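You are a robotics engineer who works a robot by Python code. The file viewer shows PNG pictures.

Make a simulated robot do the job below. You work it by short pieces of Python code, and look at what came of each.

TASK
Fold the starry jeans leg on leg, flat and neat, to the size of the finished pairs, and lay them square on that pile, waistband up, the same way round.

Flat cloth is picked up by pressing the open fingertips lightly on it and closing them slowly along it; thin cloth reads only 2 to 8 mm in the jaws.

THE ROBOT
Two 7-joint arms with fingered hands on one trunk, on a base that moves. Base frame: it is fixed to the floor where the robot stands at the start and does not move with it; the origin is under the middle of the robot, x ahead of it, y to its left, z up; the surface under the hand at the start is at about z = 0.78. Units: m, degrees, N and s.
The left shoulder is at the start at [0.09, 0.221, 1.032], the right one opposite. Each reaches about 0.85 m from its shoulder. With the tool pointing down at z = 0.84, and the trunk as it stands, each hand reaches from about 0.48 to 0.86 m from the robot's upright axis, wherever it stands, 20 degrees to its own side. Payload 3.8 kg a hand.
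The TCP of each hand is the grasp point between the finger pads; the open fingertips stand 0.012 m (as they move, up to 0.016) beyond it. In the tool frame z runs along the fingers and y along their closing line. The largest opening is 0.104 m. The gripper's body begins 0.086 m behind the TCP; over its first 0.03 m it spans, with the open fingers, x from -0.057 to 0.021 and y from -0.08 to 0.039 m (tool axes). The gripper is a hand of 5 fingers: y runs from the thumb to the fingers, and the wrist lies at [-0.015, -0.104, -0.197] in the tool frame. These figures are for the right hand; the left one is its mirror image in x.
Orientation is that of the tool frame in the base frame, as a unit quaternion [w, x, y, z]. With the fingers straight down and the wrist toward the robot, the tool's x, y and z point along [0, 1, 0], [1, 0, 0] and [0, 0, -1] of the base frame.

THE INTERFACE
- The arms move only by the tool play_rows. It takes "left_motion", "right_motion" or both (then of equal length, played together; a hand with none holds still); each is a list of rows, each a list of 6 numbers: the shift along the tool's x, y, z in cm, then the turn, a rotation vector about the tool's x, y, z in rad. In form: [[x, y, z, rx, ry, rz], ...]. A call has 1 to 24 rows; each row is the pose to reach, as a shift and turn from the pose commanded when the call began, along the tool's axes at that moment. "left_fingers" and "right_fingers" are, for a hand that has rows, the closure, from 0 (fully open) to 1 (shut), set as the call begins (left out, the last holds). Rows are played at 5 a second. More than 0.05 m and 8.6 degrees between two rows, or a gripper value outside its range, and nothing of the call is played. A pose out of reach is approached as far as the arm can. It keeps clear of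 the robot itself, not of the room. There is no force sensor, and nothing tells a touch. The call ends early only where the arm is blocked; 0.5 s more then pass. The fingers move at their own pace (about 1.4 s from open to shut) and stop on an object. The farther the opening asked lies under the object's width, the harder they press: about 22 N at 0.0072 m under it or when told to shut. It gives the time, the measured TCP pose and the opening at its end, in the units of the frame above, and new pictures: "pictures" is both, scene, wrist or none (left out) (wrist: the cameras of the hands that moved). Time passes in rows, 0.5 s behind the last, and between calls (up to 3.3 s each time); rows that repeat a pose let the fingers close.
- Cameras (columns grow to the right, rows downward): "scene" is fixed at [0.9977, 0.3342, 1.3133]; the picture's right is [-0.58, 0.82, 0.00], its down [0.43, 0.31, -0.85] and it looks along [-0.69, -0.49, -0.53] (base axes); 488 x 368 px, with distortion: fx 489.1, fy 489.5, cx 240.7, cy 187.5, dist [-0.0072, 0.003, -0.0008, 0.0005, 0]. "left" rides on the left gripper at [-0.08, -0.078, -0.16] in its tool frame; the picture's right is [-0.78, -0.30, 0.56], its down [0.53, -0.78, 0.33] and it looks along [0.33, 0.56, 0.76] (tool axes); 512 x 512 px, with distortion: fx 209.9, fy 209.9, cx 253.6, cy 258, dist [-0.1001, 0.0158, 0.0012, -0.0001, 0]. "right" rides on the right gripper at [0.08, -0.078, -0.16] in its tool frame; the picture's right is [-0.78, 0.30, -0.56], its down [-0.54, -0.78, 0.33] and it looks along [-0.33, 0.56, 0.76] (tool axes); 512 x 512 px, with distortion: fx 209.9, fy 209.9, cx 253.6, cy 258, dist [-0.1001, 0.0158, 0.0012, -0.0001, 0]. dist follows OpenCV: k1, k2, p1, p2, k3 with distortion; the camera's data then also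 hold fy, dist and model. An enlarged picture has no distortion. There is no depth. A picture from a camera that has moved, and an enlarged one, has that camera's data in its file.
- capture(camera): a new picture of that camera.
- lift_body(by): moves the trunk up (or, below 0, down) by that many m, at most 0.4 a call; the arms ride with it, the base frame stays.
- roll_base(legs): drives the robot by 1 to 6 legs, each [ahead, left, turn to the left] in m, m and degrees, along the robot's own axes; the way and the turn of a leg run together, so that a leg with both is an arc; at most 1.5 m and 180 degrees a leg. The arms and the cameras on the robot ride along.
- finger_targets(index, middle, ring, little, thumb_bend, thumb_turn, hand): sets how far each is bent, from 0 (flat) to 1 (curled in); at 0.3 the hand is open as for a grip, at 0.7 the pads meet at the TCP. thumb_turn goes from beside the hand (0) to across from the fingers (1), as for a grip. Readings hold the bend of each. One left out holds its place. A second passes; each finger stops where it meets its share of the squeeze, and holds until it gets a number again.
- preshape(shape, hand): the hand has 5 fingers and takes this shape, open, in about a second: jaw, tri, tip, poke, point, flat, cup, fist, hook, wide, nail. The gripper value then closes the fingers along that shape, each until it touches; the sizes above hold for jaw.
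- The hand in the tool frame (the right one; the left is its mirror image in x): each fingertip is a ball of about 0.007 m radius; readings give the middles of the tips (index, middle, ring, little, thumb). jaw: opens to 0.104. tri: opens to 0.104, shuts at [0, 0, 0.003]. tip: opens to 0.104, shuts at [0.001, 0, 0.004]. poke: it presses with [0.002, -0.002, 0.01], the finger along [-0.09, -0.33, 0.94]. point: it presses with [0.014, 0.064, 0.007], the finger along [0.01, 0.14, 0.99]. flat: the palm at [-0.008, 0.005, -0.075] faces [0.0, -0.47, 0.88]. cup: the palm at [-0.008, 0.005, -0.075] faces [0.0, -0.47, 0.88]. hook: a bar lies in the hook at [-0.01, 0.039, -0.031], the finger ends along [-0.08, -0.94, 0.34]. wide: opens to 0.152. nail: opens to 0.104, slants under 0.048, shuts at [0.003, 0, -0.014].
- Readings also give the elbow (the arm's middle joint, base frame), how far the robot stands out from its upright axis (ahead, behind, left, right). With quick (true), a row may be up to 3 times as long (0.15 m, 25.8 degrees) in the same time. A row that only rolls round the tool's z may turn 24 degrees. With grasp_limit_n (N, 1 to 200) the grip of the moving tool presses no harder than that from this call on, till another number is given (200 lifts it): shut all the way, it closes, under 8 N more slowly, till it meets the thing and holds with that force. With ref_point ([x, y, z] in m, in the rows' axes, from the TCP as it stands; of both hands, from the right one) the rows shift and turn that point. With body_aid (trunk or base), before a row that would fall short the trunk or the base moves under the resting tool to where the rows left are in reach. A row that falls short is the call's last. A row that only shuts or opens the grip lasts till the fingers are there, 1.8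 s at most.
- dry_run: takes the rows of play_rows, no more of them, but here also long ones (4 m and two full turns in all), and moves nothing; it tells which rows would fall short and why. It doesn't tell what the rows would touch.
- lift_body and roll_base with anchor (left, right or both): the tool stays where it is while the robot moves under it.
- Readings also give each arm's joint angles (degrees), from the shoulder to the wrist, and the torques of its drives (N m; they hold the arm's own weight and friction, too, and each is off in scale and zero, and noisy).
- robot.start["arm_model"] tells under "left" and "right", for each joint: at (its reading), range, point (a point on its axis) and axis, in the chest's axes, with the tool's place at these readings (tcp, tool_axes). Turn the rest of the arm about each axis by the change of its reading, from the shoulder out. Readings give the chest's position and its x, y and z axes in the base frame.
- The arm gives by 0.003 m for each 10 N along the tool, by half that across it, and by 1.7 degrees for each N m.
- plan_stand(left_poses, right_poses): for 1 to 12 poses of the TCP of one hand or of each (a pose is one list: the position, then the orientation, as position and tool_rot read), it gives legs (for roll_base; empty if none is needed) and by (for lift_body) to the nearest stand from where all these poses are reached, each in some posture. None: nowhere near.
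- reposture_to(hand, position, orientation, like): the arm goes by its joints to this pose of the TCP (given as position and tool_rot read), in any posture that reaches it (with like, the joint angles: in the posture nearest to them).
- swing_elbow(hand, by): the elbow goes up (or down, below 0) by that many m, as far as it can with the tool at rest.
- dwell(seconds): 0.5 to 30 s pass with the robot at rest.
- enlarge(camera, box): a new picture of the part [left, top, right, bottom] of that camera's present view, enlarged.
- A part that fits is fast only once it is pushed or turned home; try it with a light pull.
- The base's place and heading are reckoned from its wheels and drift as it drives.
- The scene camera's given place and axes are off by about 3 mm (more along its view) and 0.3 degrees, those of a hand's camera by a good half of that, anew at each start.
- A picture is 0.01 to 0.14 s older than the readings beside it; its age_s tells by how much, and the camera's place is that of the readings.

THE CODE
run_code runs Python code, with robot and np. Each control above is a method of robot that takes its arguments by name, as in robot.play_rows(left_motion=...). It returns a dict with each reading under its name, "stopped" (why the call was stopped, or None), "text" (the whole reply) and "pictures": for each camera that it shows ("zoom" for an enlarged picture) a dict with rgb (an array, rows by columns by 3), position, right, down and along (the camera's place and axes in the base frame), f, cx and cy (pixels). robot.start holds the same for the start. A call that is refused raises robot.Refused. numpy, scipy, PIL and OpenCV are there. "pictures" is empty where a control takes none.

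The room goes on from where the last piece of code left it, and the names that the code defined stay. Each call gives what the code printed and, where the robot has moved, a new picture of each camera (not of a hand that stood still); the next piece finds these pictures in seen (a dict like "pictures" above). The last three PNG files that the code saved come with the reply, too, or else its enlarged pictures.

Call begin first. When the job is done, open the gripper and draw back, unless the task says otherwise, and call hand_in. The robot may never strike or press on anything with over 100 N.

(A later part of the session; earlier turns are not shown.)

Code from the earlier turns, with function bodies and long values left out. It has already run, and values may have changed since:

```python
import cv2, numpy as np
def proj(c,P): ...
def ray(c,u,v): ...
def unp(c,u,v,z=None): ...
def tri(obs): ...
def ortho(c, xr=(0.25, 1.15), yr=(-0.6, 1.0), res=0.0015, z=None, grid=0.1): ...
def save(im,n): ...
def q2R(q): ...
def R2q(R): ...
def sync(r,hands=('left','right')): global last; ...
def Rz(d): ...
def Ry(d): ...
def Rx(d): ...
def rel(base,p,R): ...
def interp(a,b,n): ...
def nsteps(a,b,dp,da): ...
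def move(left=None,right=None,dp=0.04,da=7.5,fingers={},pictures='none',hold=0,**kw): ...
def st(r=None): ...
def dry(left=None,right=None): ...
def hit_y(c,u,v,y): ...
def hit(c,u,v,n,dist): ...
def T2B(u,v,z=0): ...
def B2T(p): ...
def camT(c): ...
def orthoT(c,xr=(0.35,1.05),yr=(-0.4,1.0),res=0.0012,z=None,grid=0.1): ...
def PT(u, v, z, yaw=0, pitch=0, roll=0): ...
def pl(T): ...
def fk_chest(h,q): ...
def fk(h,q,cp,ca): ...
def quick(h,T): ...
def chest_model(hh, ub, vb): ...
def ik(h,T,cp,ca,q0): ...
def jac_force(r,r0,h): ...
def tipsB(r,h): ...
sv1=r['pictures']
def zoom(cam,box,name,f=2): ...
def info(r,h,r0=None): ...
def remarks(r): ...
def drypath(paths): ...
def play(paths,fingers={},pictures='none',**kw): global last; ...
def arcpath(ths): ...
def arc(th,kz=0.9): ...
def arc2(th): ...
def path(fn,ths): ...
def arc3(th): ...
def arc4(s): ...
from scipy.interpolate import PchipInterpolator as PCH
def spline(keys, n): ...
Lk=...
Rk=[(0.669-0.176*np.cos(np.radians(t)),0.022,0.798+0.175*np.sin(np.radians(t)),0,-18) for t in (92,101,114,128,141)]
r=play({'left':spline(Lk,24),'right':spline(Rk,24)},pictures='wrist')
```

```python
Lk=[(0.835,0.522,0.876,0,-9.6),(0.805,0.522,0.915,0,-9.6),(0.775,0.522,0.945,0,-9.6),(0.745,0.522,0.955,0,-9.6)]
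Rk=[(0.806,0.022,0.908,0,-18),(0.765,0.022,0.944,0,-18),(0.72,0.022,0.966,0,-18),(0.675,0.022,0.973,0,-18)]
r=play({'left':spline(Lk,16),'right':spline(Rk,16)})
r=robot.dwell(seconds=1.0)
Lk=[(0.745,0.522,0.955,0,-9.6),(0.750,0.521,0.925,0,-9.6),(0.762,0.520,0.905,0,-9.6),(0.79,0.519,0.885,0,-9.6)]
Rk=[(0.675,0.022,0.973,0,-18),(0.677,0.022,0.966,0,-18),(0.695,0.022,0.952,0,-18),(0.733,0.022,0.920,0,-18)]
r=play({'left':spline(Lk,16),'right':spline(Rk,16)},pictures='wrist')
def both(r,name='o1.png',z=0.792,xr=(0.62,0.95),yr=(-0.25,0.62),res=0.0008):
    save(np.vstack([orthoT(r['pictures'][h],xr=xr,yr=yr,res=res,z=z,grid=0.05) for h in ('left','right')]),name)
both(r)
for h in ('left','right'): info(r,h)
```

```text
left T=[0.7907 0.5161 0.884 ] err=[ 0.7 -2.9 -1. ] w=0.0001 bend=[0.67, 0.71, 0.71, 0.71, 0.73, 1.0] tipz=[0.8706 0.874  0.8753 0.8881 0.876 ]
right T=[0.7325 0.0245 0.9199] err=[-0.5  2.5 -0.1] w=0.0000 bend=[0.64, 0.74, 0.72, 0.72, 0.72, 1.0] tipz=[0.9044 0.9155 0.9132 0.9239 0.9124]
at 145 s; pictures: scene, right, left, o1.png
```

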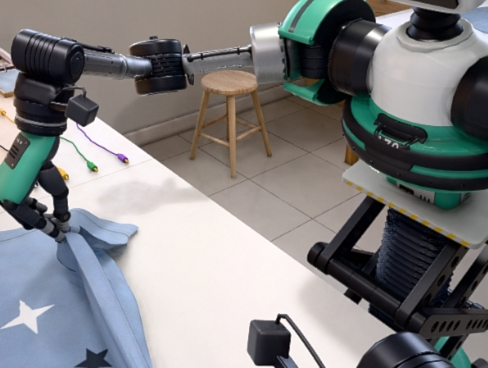

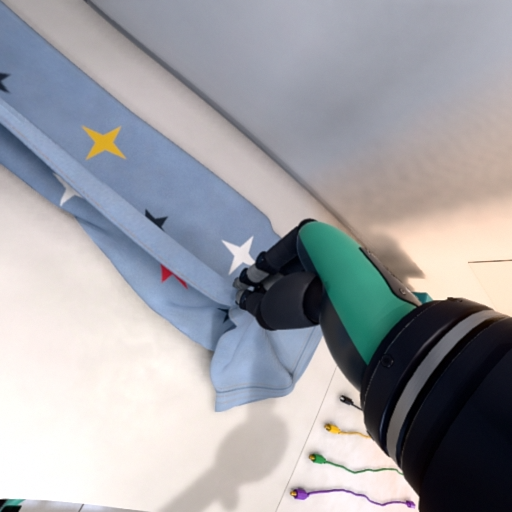

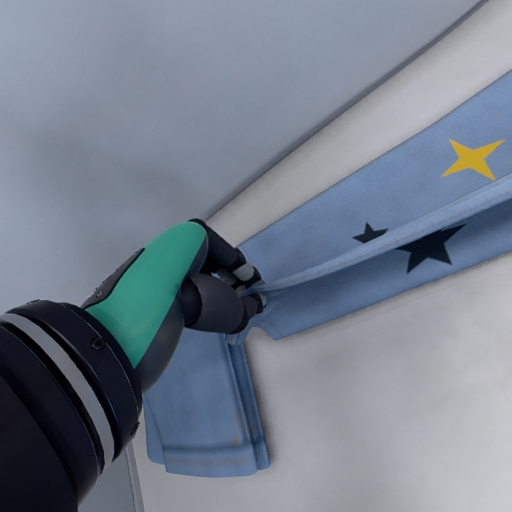

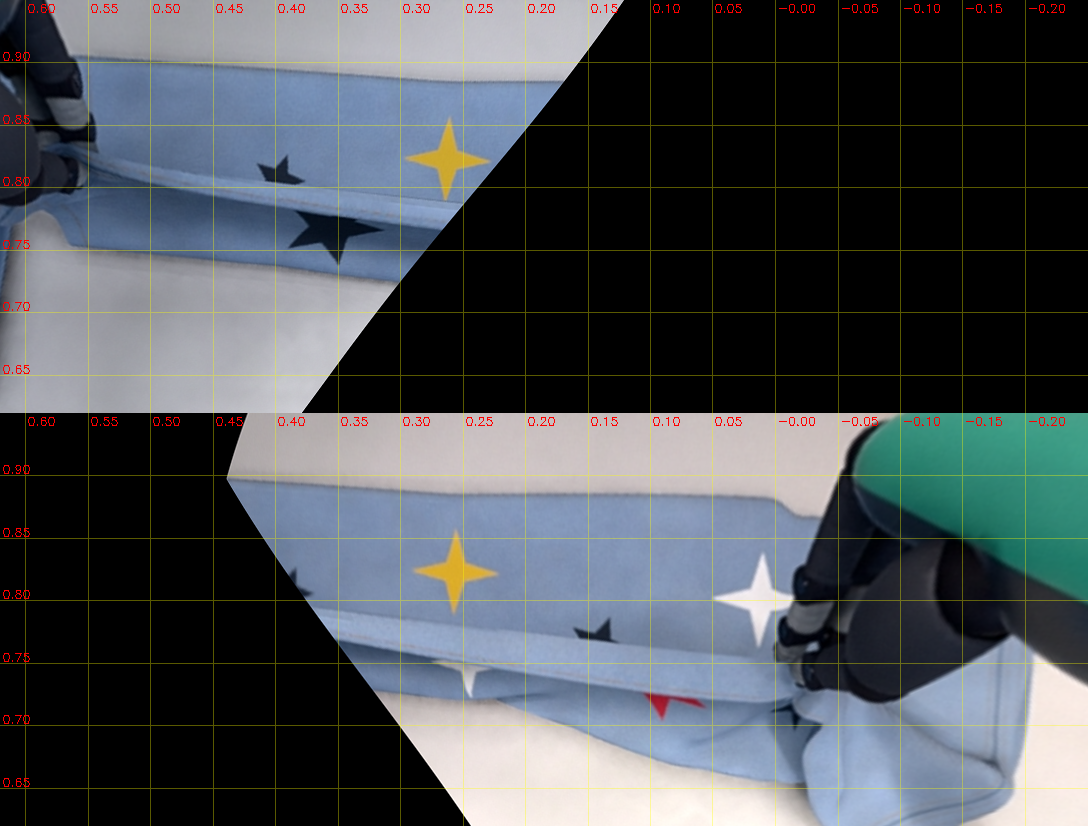

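```python
Lk=[(0.79,0.519,0.885,0,-9.6),(0.828,0.518,0.85,0,-9.6),(0.862,0.517,0.816,0,-9.6)]
Rk=[(0.733,0.022,0.920,0,-18),(0.79,0.022,0.868,0,-18),(0.843,0.022,0.818,0,-18)]
r=play({'left':spline(Lk,18),'right':spline(Rk,18)},pictures='wrist')
both(r)
for h in ('left','right'): info(r,h)
z1=zoom('left',[200,200,440,440],'z1.png'); z2=zoom('right',[60,200,370,510],'z2.png')
```

```text
left T=[0.862  0.5181 0.8155] err=[-0.   1.1 -0.5] w=0.0001 bend=[0.67, 0.71, 0.71, 0.71, 0.73, 1.0] tipz=[0.8015 0.8055 0.8069 0.8196 0.8075]
right T=[0.8423 0.0221 0.8162] err=[-0.7  0.1 -1.8] w=0.0000 bend=[0.64, 0.74, 0.72, 0.72, 0.72, 1.0] tipz=[0.8008 0.8118 0.8094 0.8201 0.8077]
at 150 s; pictures: scene, right, left, o1.png, z1.png, z2.png
```

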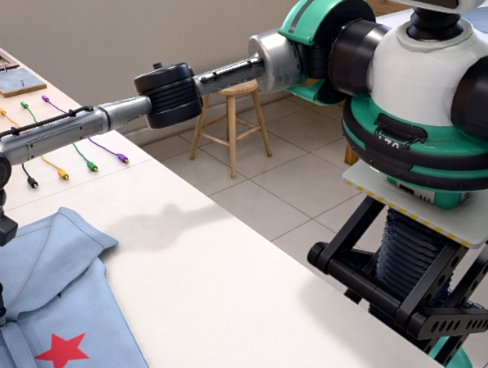

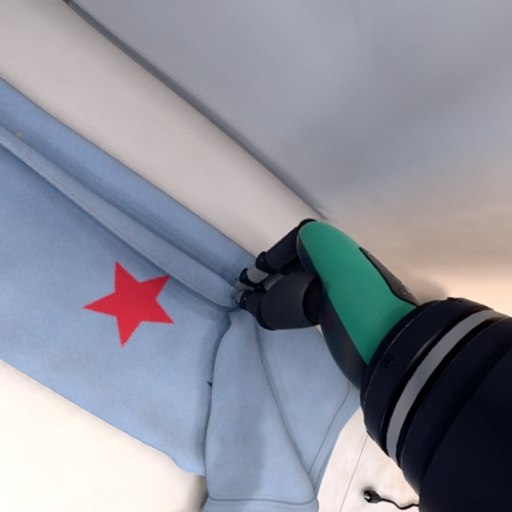

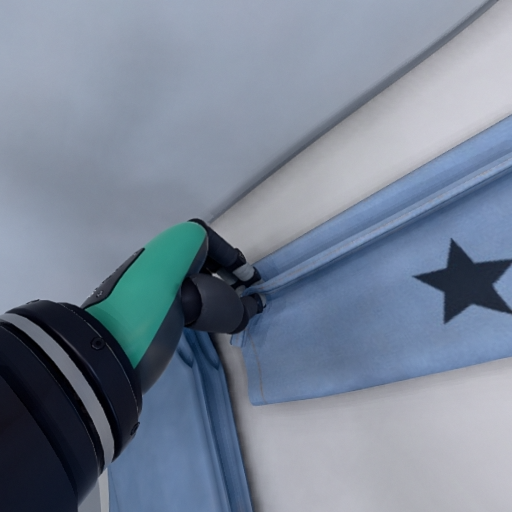

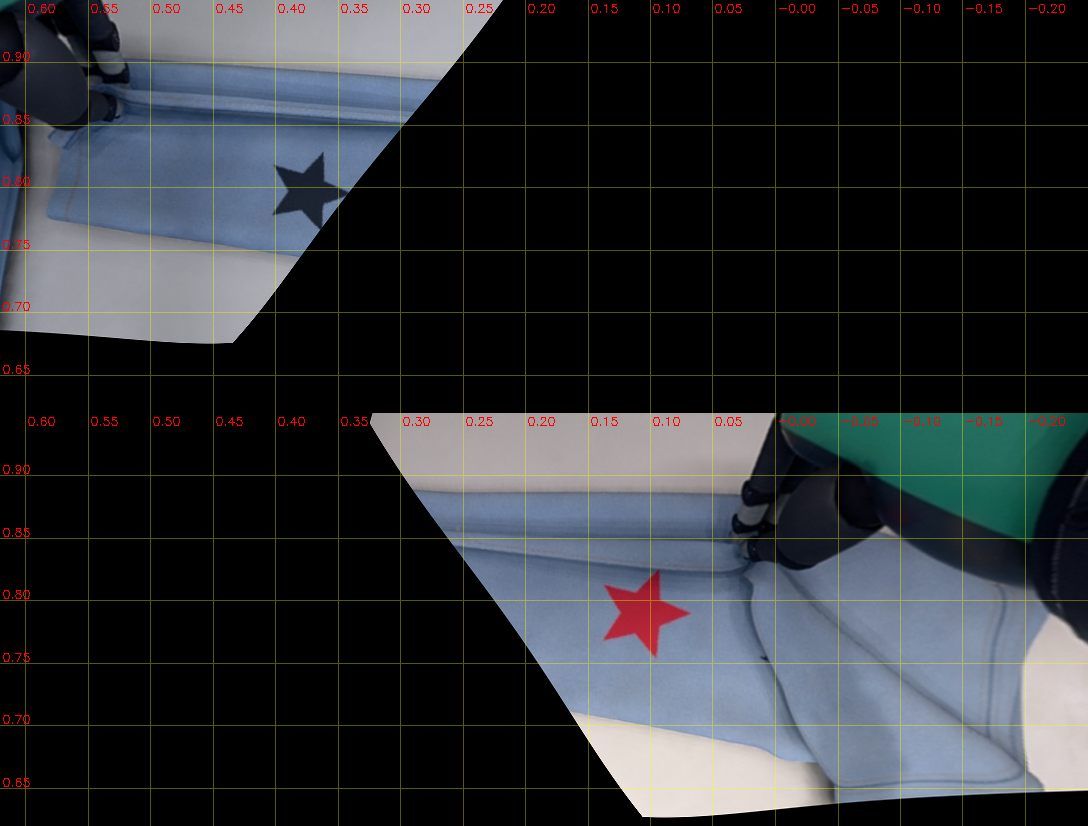

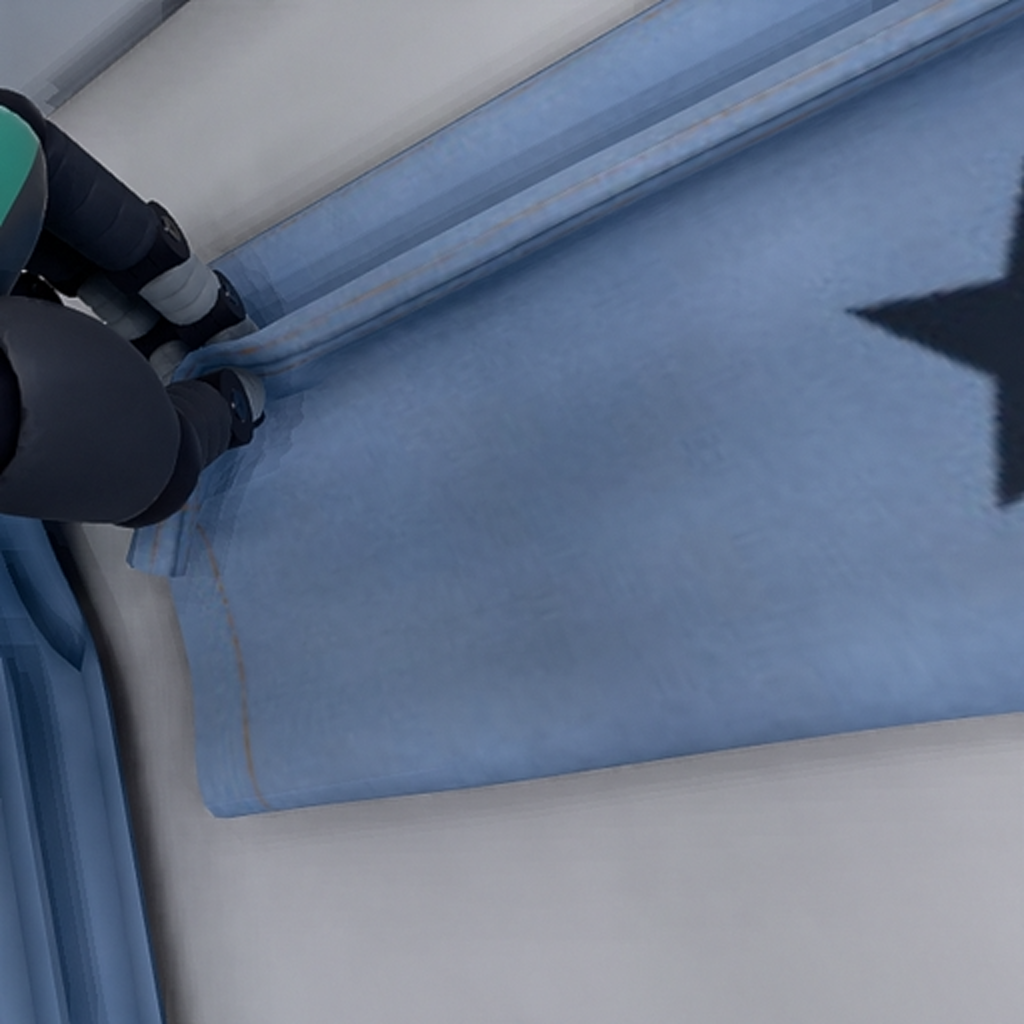

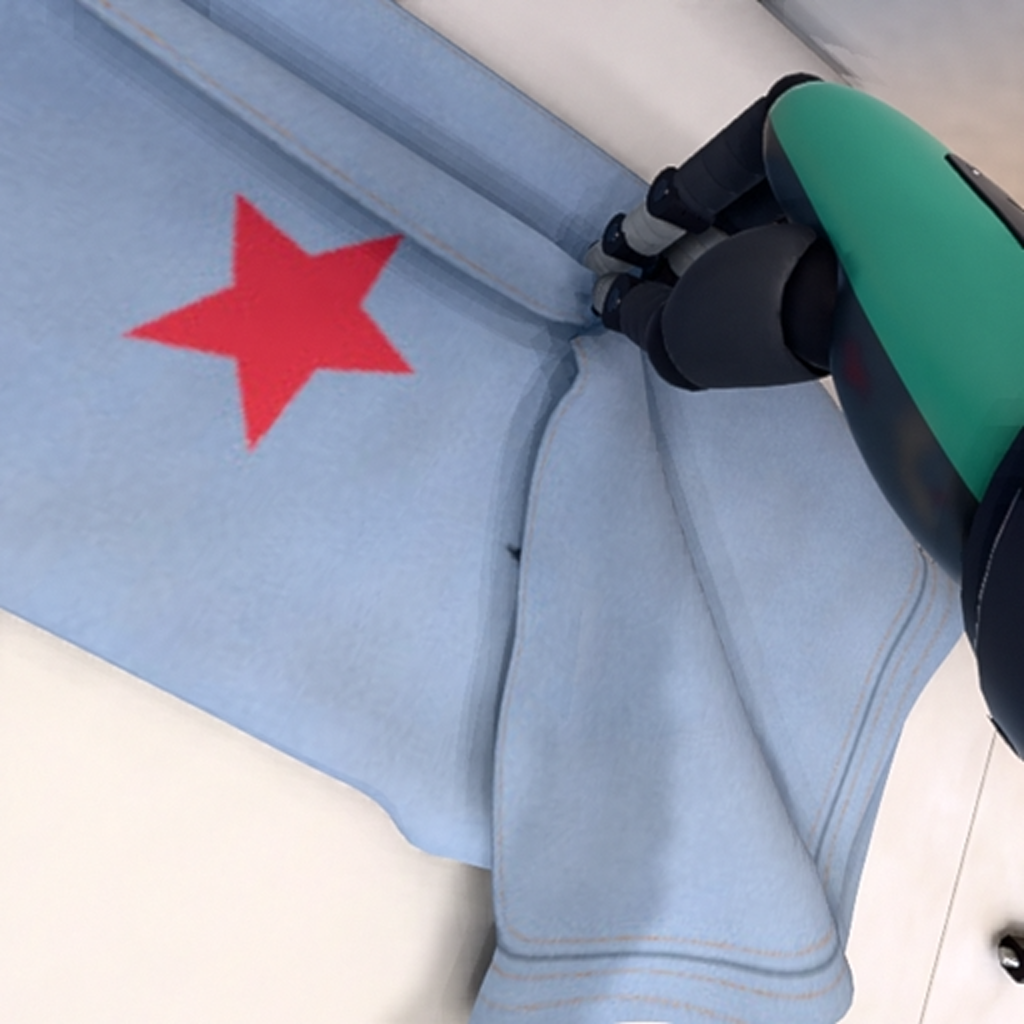

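```python
r=move(left=PT(0.868,0.517,0.811,pitch=-5),right=PT(0.852,0.022,0.812,pitch=-8),dp=0.004,da=2,hold=1)
drypath({'left':[PT(0.89,0.517,0.811,pitch=0),PT(0.92,0.517,0.811,pitch=3)],'right':[PT(0.875,0.022,0.811,pitch=0),PT(0.91,0.022,0.811,pitch=3)]})
r=move(left=PT(0.886,0.517,0.812,pitch=0),right=PT(0.870,0.022,0.812,pitch=-2),dp=0.005,da=2,hold=3,fingers={'left':0.66,'right':0.66},pictures='wrist')
both(r)
for h in ('left','right'): info(r,h)
z1=zoom('left',[200,200,440,440],'z1.png'); z2=zoom('right',[60,200,370,510],'z2.png')
```

```text
['every row is in reach']
left T=[0.8865 0.5189 0.8112] err=[ 0.5  1.9 -0.8] w=0.0372 bend=[0.57, 0.56, 0.56, 0.56, 0.56, 1.0] tipz=[0.8004 0.8018 0.804  0.8161 0.801 ]
right T=[0.8687 0.0208 0.8108] err=[-1.3 -1.2 -1.2] w=0.0363 bend=[0.57, 0.57, 0.56, 0.57, 0.55, 1.0] tipz=[0.7982 0.799  0.8014 0.8141 0.8015]
at 153 s; pictures: scene, right, left, o1.png, z1.png, z2.png
```

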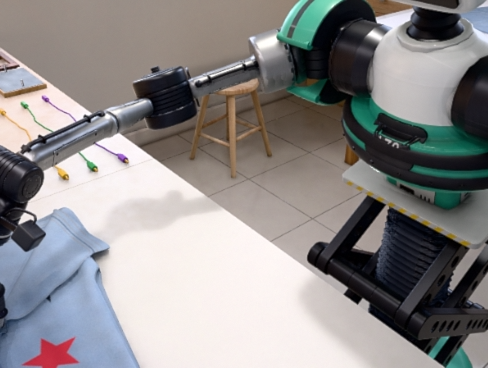

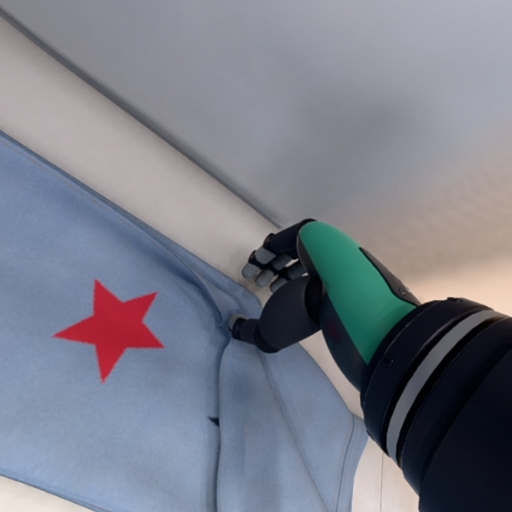

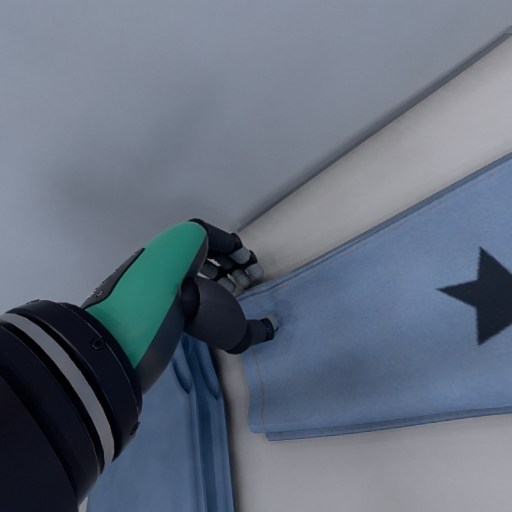

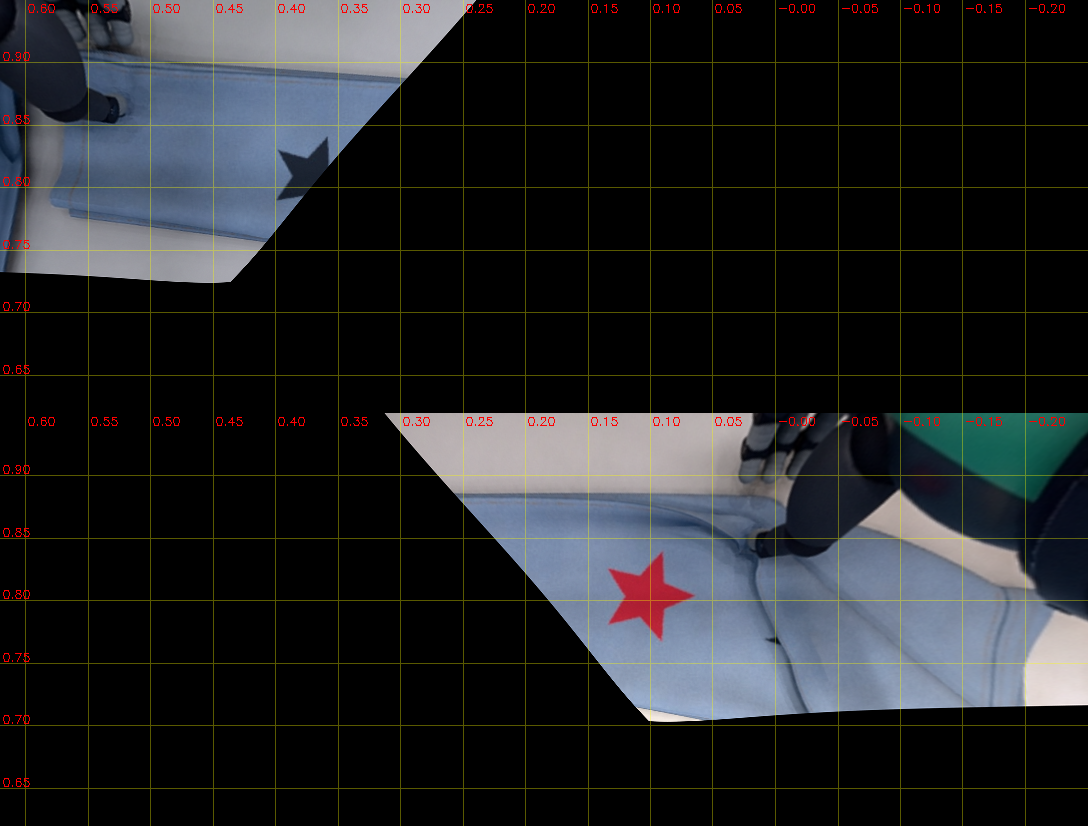

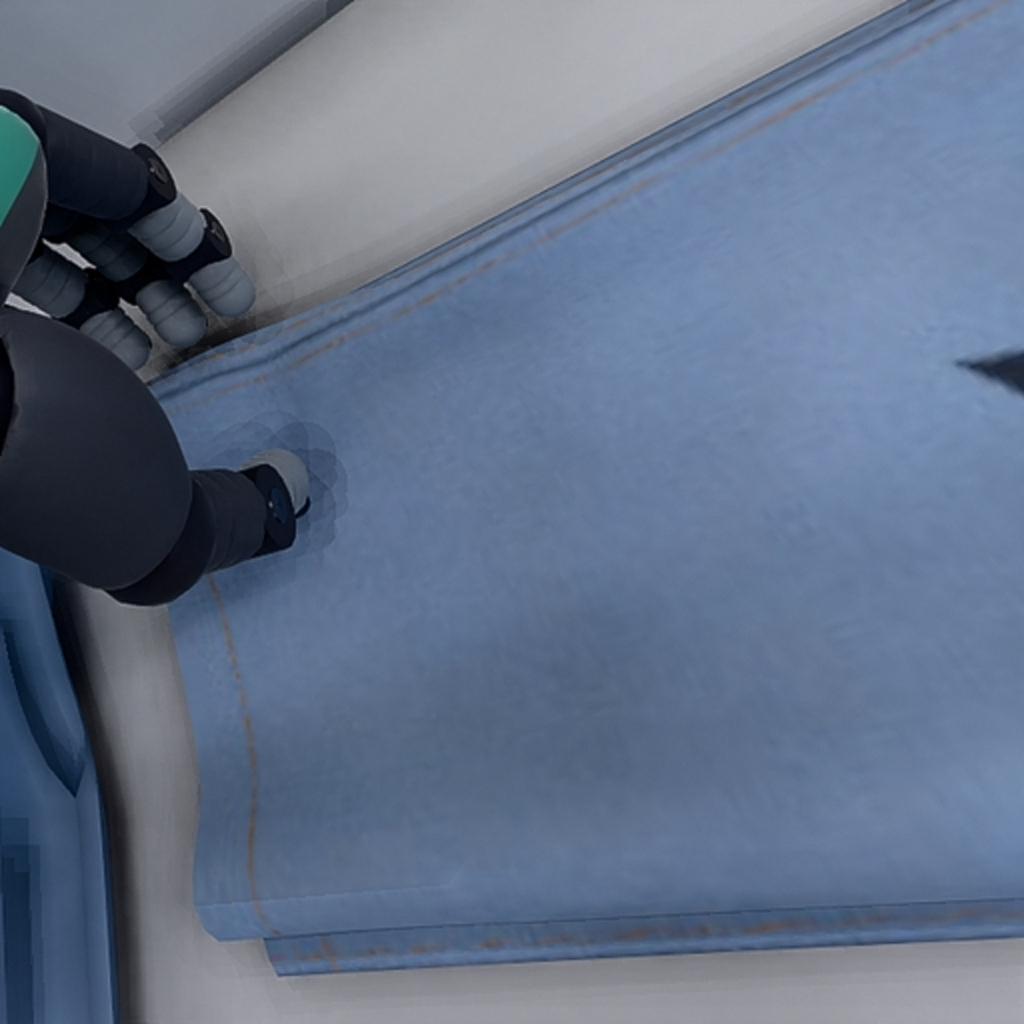

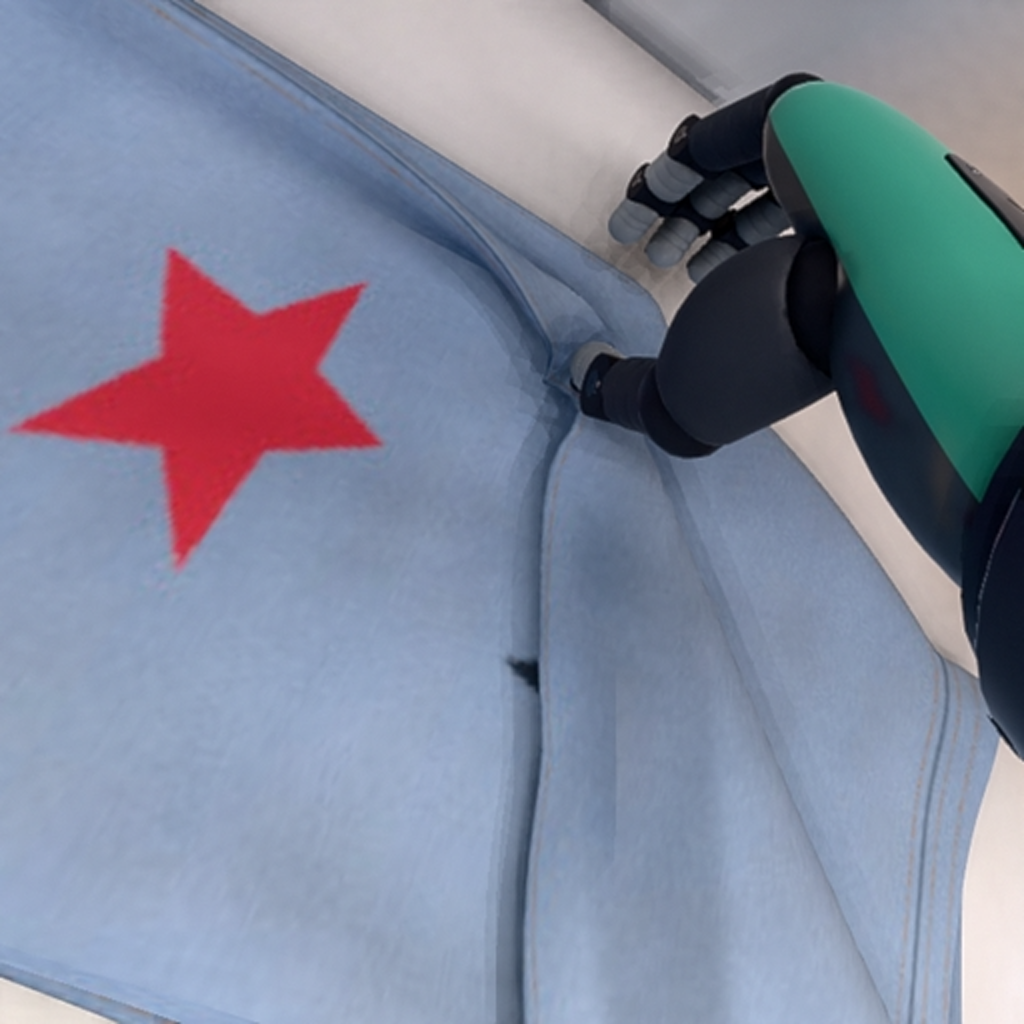

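```python
r=move(left=PT(0.88,0.517,0.86,pitch=0),right=PT(0.868,0.022,0.86,pitch=0),dp=0.012)
r=move(left=PT(0.72,0.56,1.0,pitch=0),right=PT(0.70,-0.25,1.0,pitch=0),dp=0.035,hold=2,pictures='wrist'); st()
both(r,xr=(0.55,0.95),yr=(-0.28,0.62))
z=zoom('scene',[0,190,180,368],'z3.png'); z2=zoom('right',[40,120,300,380],'z2.png')
```

```text
left [0.8438 0.3489 0.9984] err mm [ 1.9 -2.  -1.6] deg [0.  0.  0.5] w 0.0372 q [86.4, 63.7, -43.8, 97.5, 67.8, -87.5, 25.3] elb [0.5222, 0.5682, 1.0343]
right [ 0.6083 -0.4273  0.9979] err mm [-1.3 -2.  -2.1] deg [-0.2  0.3 -0.3] w 0.036 q [89.1, 75.8, -48.4, 88.4, 78.7, -80.4, 8.9] elb [0.2177, -0.3542, 1.0505]
base [0.1782, 0.1741, -15.1] chest [0.2183, 0.1616, 1.0671] [-0.147, 0.309] t 156.9
at 157 s; pictures: scene, right, left, o1.png, z3.png, z2.png
```

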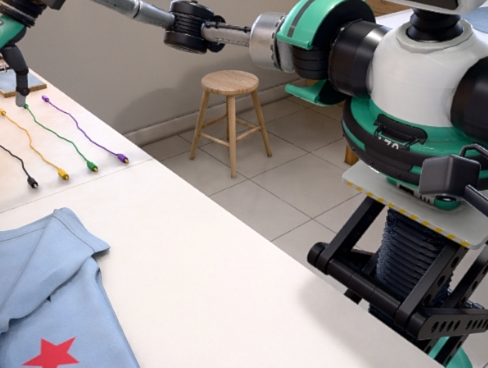

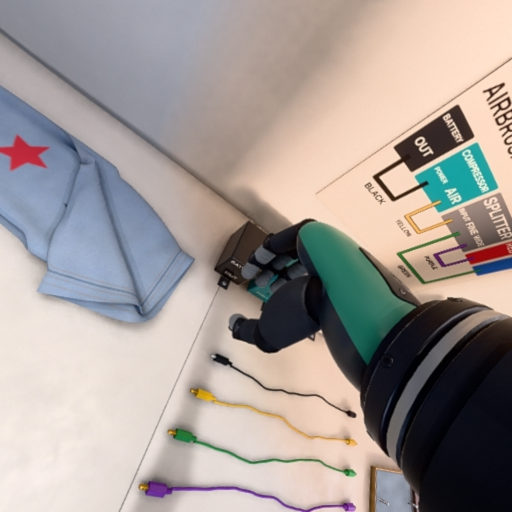

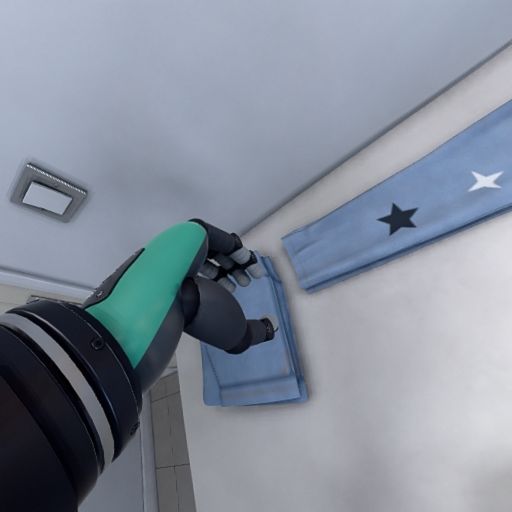

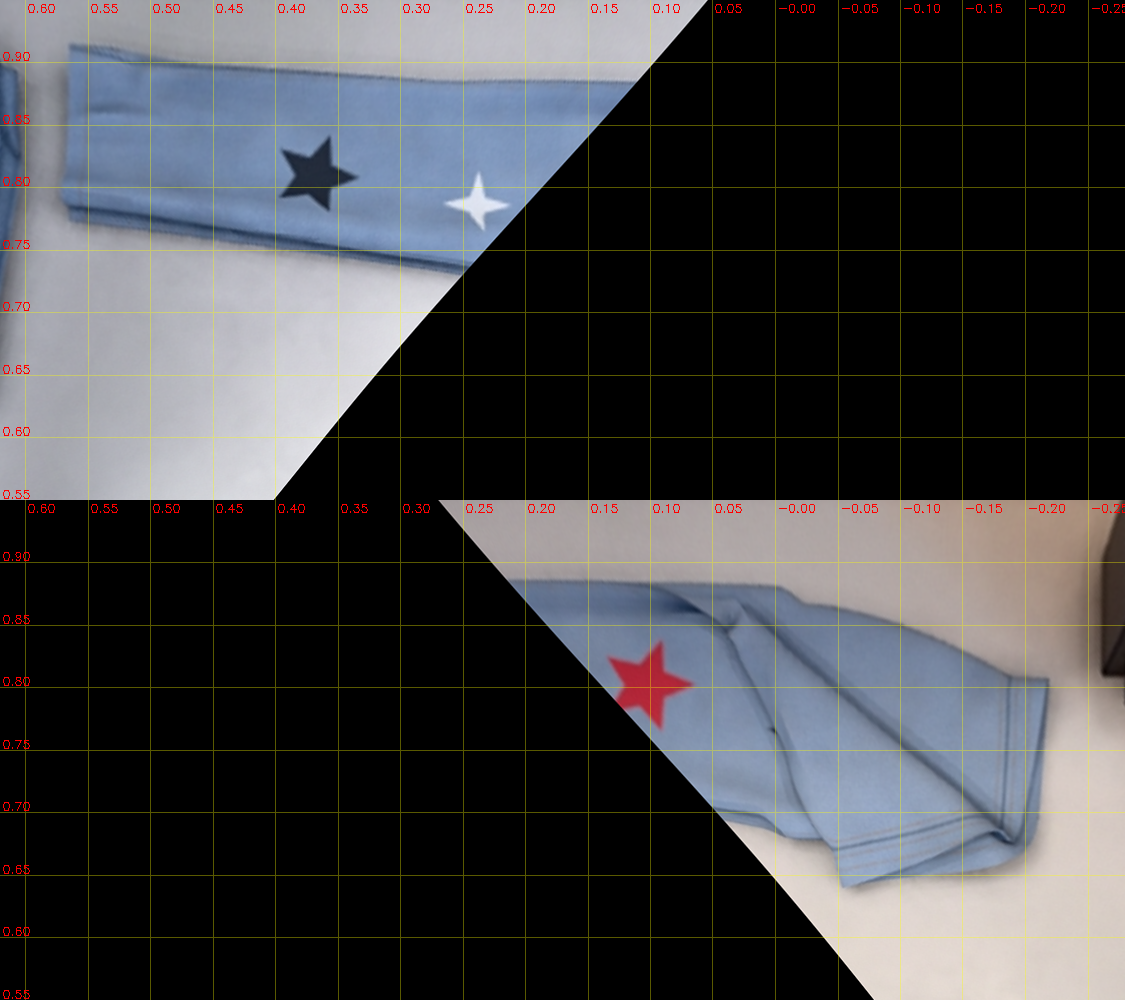

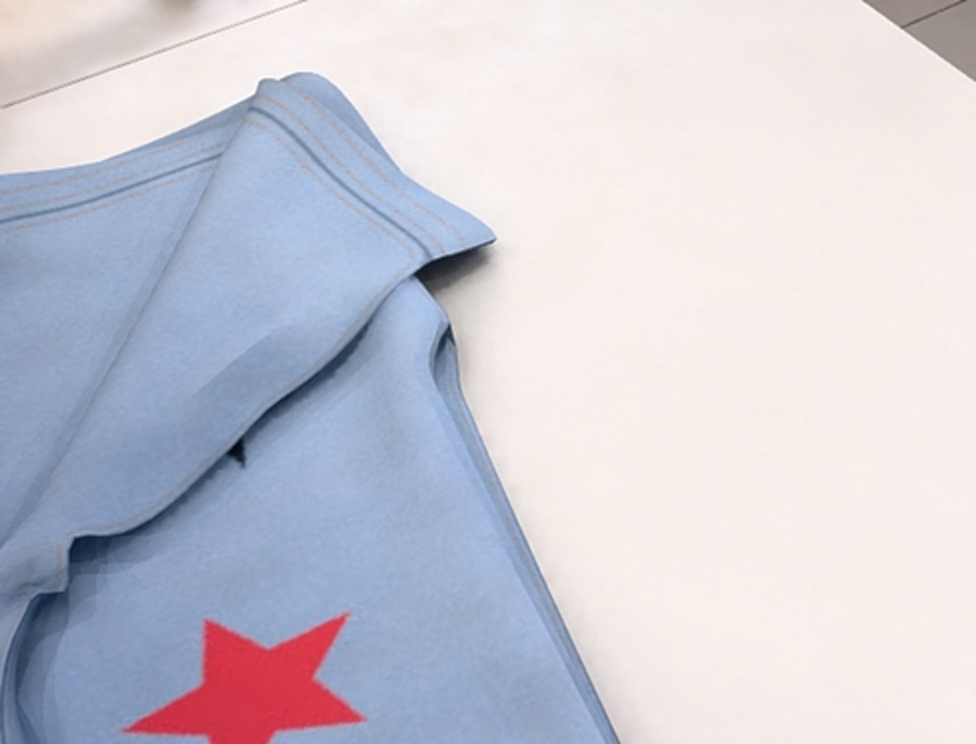

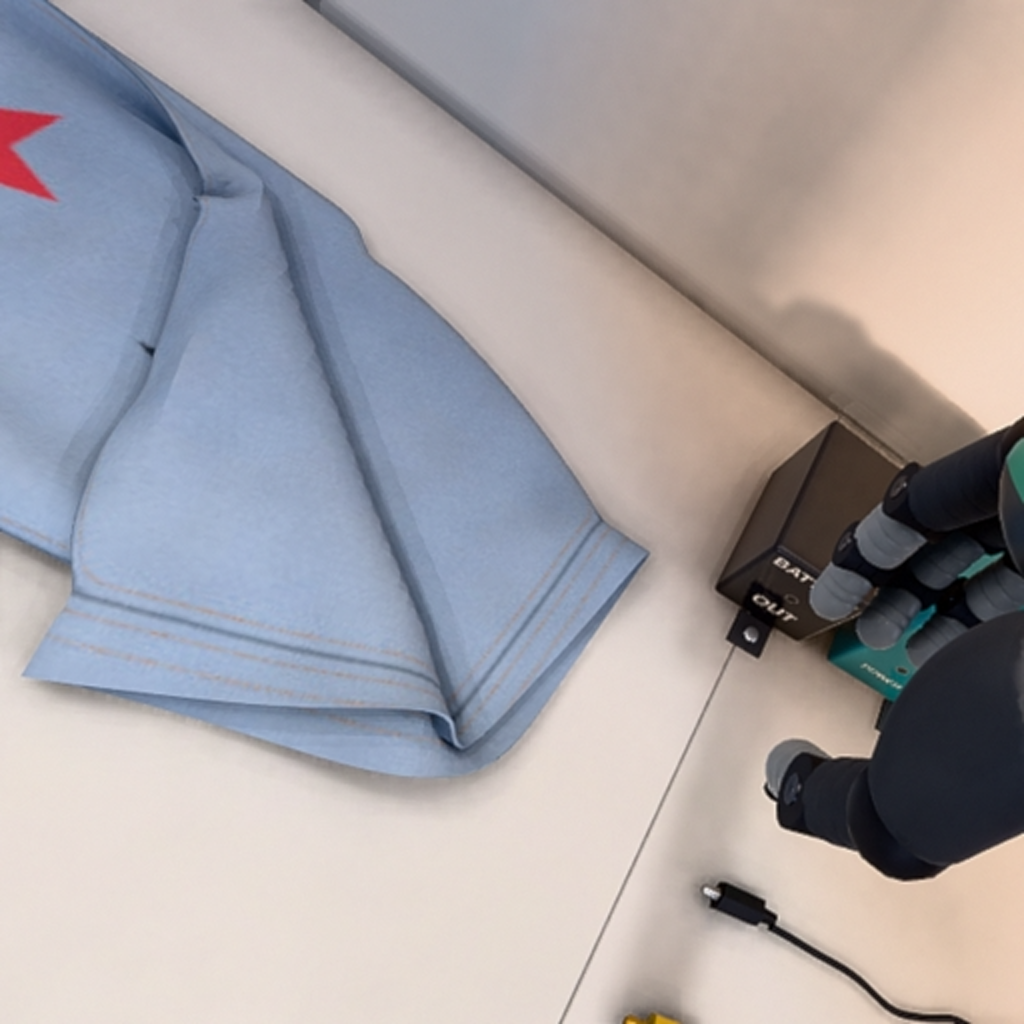

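```python
def triT(obs):
    p,e=tri(obs); return B2T(p).round(4),np.round(e,4)
print('corner',triT([(z,496/2,240/2),(z2,23/2,676/2)]))
print('band/seam',triT([(z,425/2,260/2),(z2,73/2,595/2)]))
print('kink',triT([(z,268/2,78/2),(z2,440/2,715/2)]))
print('far corner',B2T(unp(z2,649/2,553/2,0.788)))
print('box bottom',B2T(unp(z2,717/2,588/2,0.782)), B2T(unp(z2,727/2,640/2,0.79)))
c1=sv1['right']; c2=seen['right']
print('box top far',triT([(c1,276,202),(z2,835/2,421/2)]))
print('box top near',triT([(c1,265,232),(z2,778/2,545/2)]))
```

```text
corner (array([ 0.6373, -0.0529,  0.7887]), array([0.0026, 0.0026]))
band/seam (array([ 0.6673, -0.0483,  0.7976]), array([0.0014, 0.0014]))
kink (array([ 0.6773, -0.1746,  0.8215]), array([0.0033, 0.0033]))
far corner [ 0.8086714  -0.22037984  0.788     ]
box bottom [ 0.81540898 -0.26585384  0.782     ] [ 0.78643683 -0.28250776  0.79      ]
box top far (array([ 0.9206, -0.2699,  0.8464]), array([0.0005, 0.0005]))
box top near (array([ 0.821 , -0.2688,  0.8494]), array([0.0008, 0.0008]))
at 157 s; pictures: none, as the robot has not moved
```

```python
G=(0.648,-0.072); yw=-20
drypath({'right':[PT(*G,0.88,yaw=yw,pitch=3),PT(*G,0.79,yaw=yw,pitch=3),PT(0.72,-0.13,0.90,yaw=yw),PT(0.78,-0.19,0.82,yaw=-10,pitch=-15)]})
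r=move(right=PT(*G,0.88,yaw=yw,pitch=3),fingers={'right':0.66},dp=0.03)
r=move(right=PT(*G,0.822,yaw=yw,pitch=3),dp=0.015,hold=2); info(r,'right'); sync(r,['right'])
r=move(right=PT(*G,0.808,yaw=yw,pitch=3),dp=0.005,hold=1); info(r,'right'); r0=r
z2=zoom('right',[180,220,320,360],'z2.png'); z3=zoom('scene',[30,190,150,290],'z3.png')
```

```text
['every row is in reach']
right T=[ 0.6467 -0.0724  0.821 ] err=[-1.3 -0.4 -1. ] w=0.0360 bend=[0.57, 0.57, 0.56, 0.57, 0.55, 1.0] tipz=[0.8111 0.8113 0.8138 0.8266 0.8095]
right T=[ 0.6478 -0.0737  0.8087] err=[-0.2 -1.7  0.7] w=0.0360 bend=[0.57, 0.57, 0.56, 0.57, 0.55, 1.0] tipz=[0.7992 0.7994 0.8019 0.8147 0.7968]
at 162 s; pictures: scene, right, z2.png, z3.png
```

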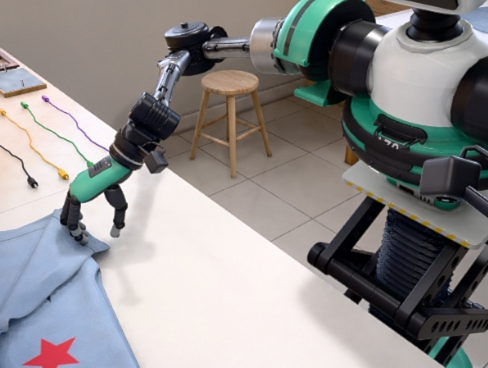

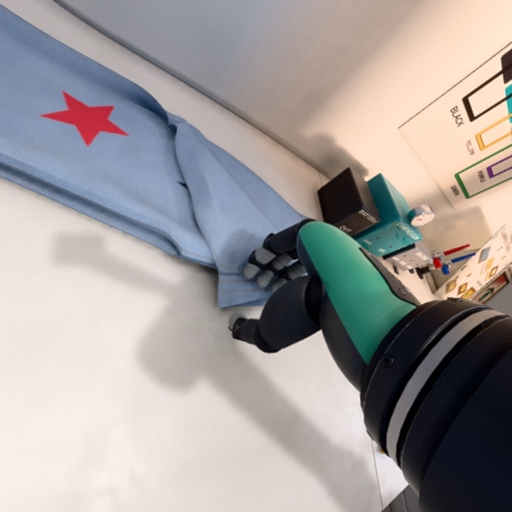

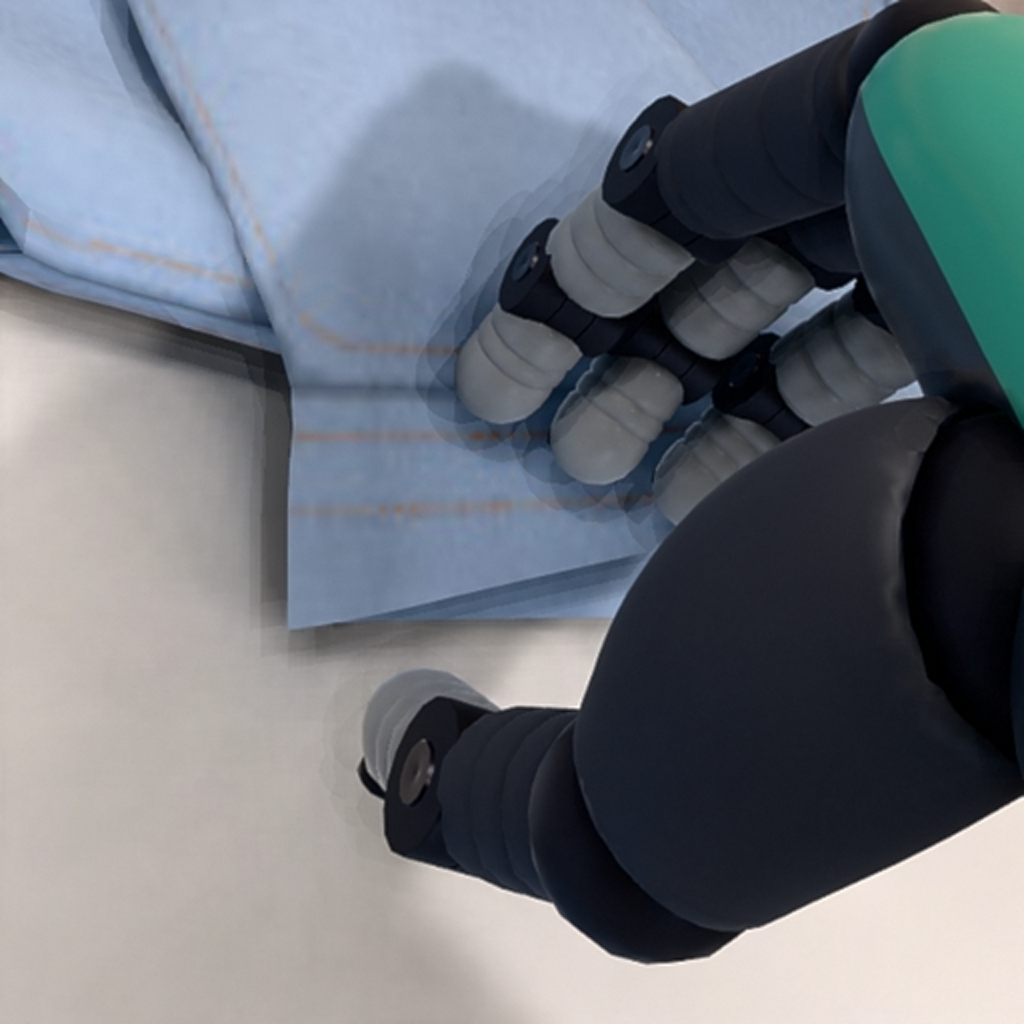

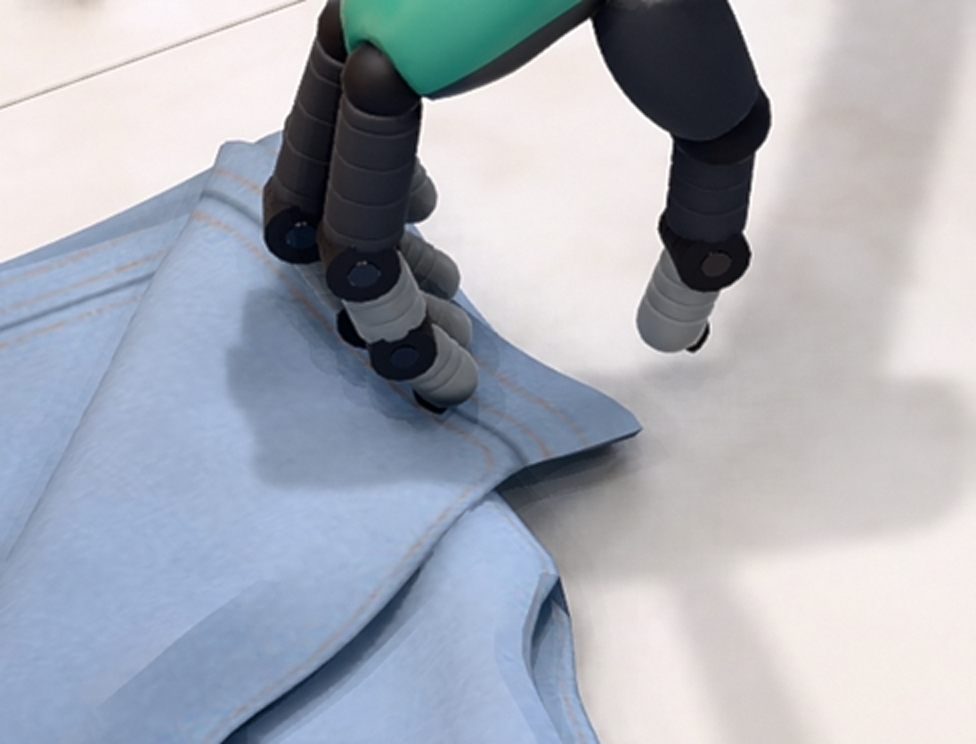

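```python
G=(0.651,-0.068)
r=move(right=PT(*G,0.804,yaw=yw,pitch=9),dp=0.003,da=2)
r=move(right=PT(*G,0.7945,yaw=yw,pitch=9),dp=0.003,hold=1); info(r,'right',r0)
r=move(right=PT(G[0]+0.004,G[1]-0.0015,0.7925,yaw=yw,pitch=7),dp=0.001,fingers={'right':1.0},grasp_limit_n=6,hold=6); info(r,'right',r0)
z2=zoom('right',[180,220,320,360],'z2.png'); z3=zoom('scene',[30,190,150,290],'z3.png')
```

```text
right T=[ 0.6507 -0.0694  0.7957] err=[-0.3 -1.4  1.2] w=0.0368 bend=[0.57, 0.57, 0.56, 0.57, 0.55, 1.0] tipz=[0.7892 0.7891 0.7915 0.8042 0.7816] F=[1.4 0.2 1.1]
right T=[ 0.6555 -0.0707  0.7963] err=[ 0.5 -1.2  3.8] w=0.0000 bend=[0.7, 0.71, 0.72, 0.72, 0.7, 1.0] tipz=[0.7853 0.7856 0.7896 0.8012 0.7855] F=[2.  0.2 1.2]
at 166 s; pictures: scene, right, z2.png, z3.png
```

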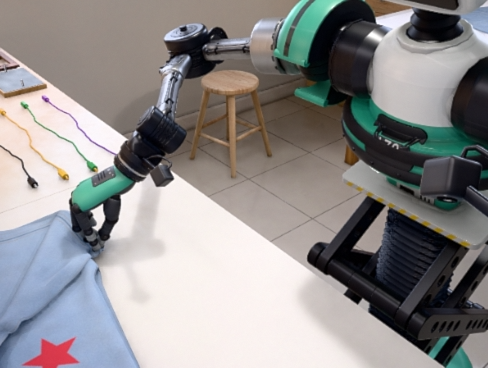

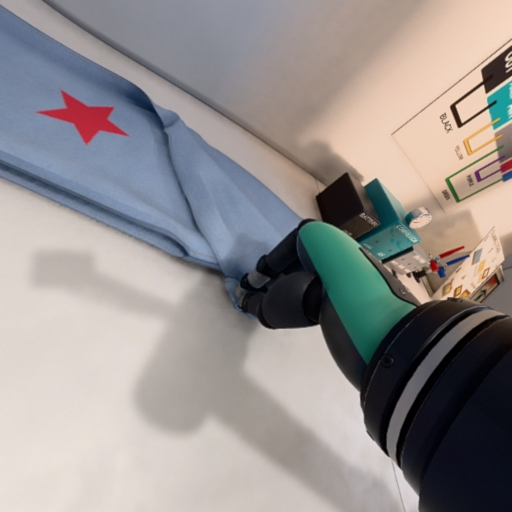

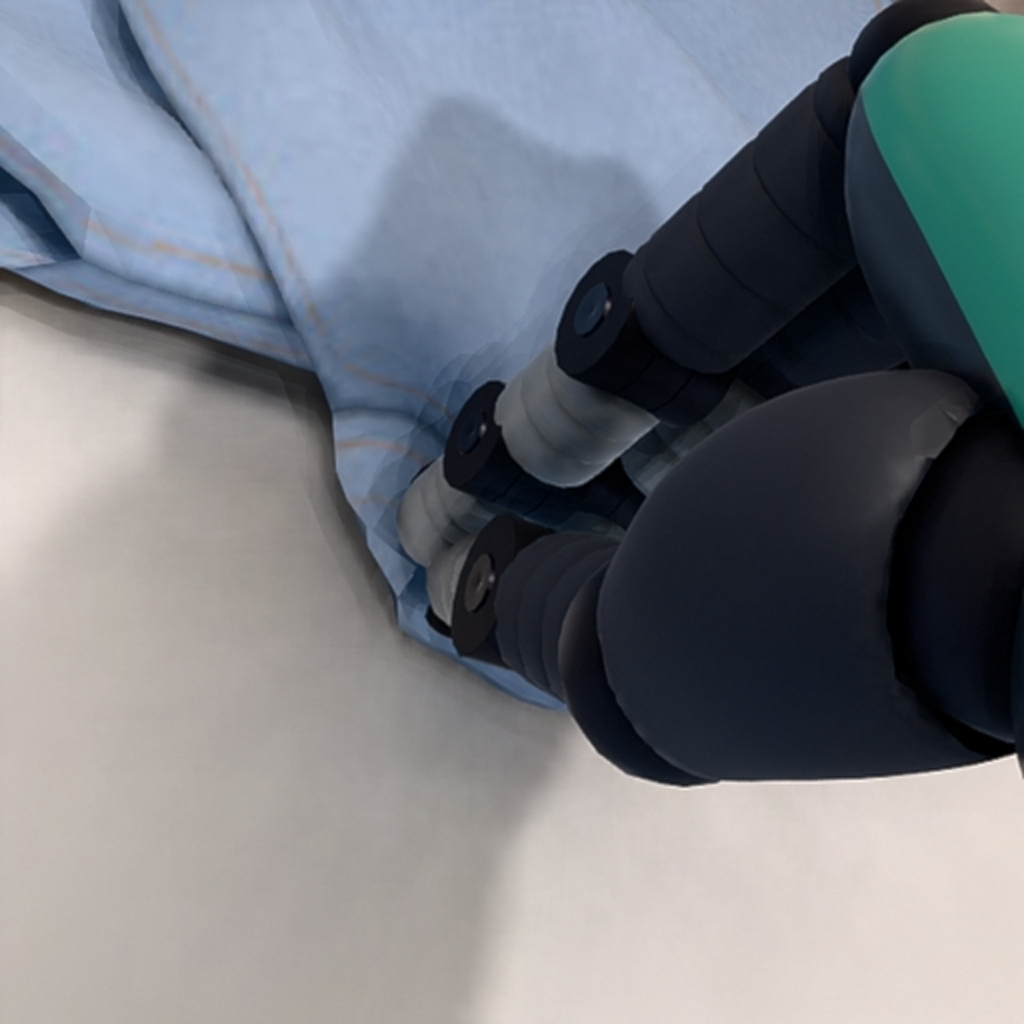

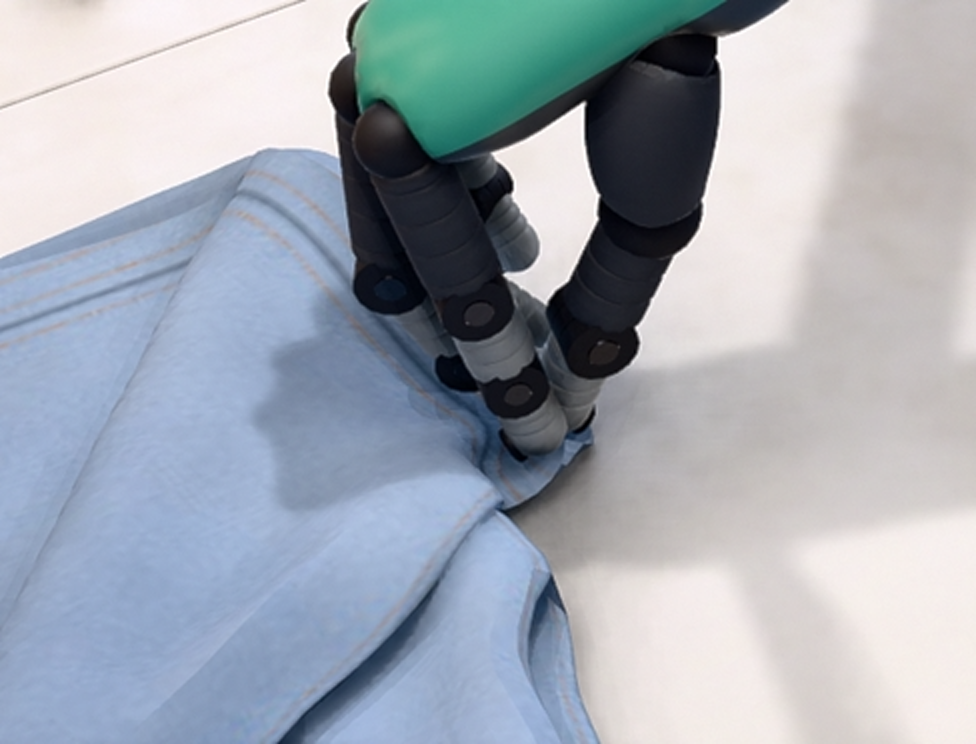

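```python
r=move(right=PT(0.657,-0.072,0.82,yaw=yw,pitch=7),dp=0.006,grasp_limit_n=20,hold=2); info(r,'right',r0)
z2=zoom('right',[180,220,320,360],'z2.png'); z3=zoom('scene',[30,190,150,290],'z3.png')
```

```text
right T=[ 0.6566 -0.0731  0.8203] err=[-0.4 -1.1  0.3] w=0.0000 bend=[0.71, 0.71, 0.71, 0.71, 0.7, 1.0] tipz=[0.8109 0.8106 0.8138 0.8257 0.8125] F=[-0.3 -0.4 -0.3]
at 169 s; pictures: scene, right, z2.png, z3.png
```

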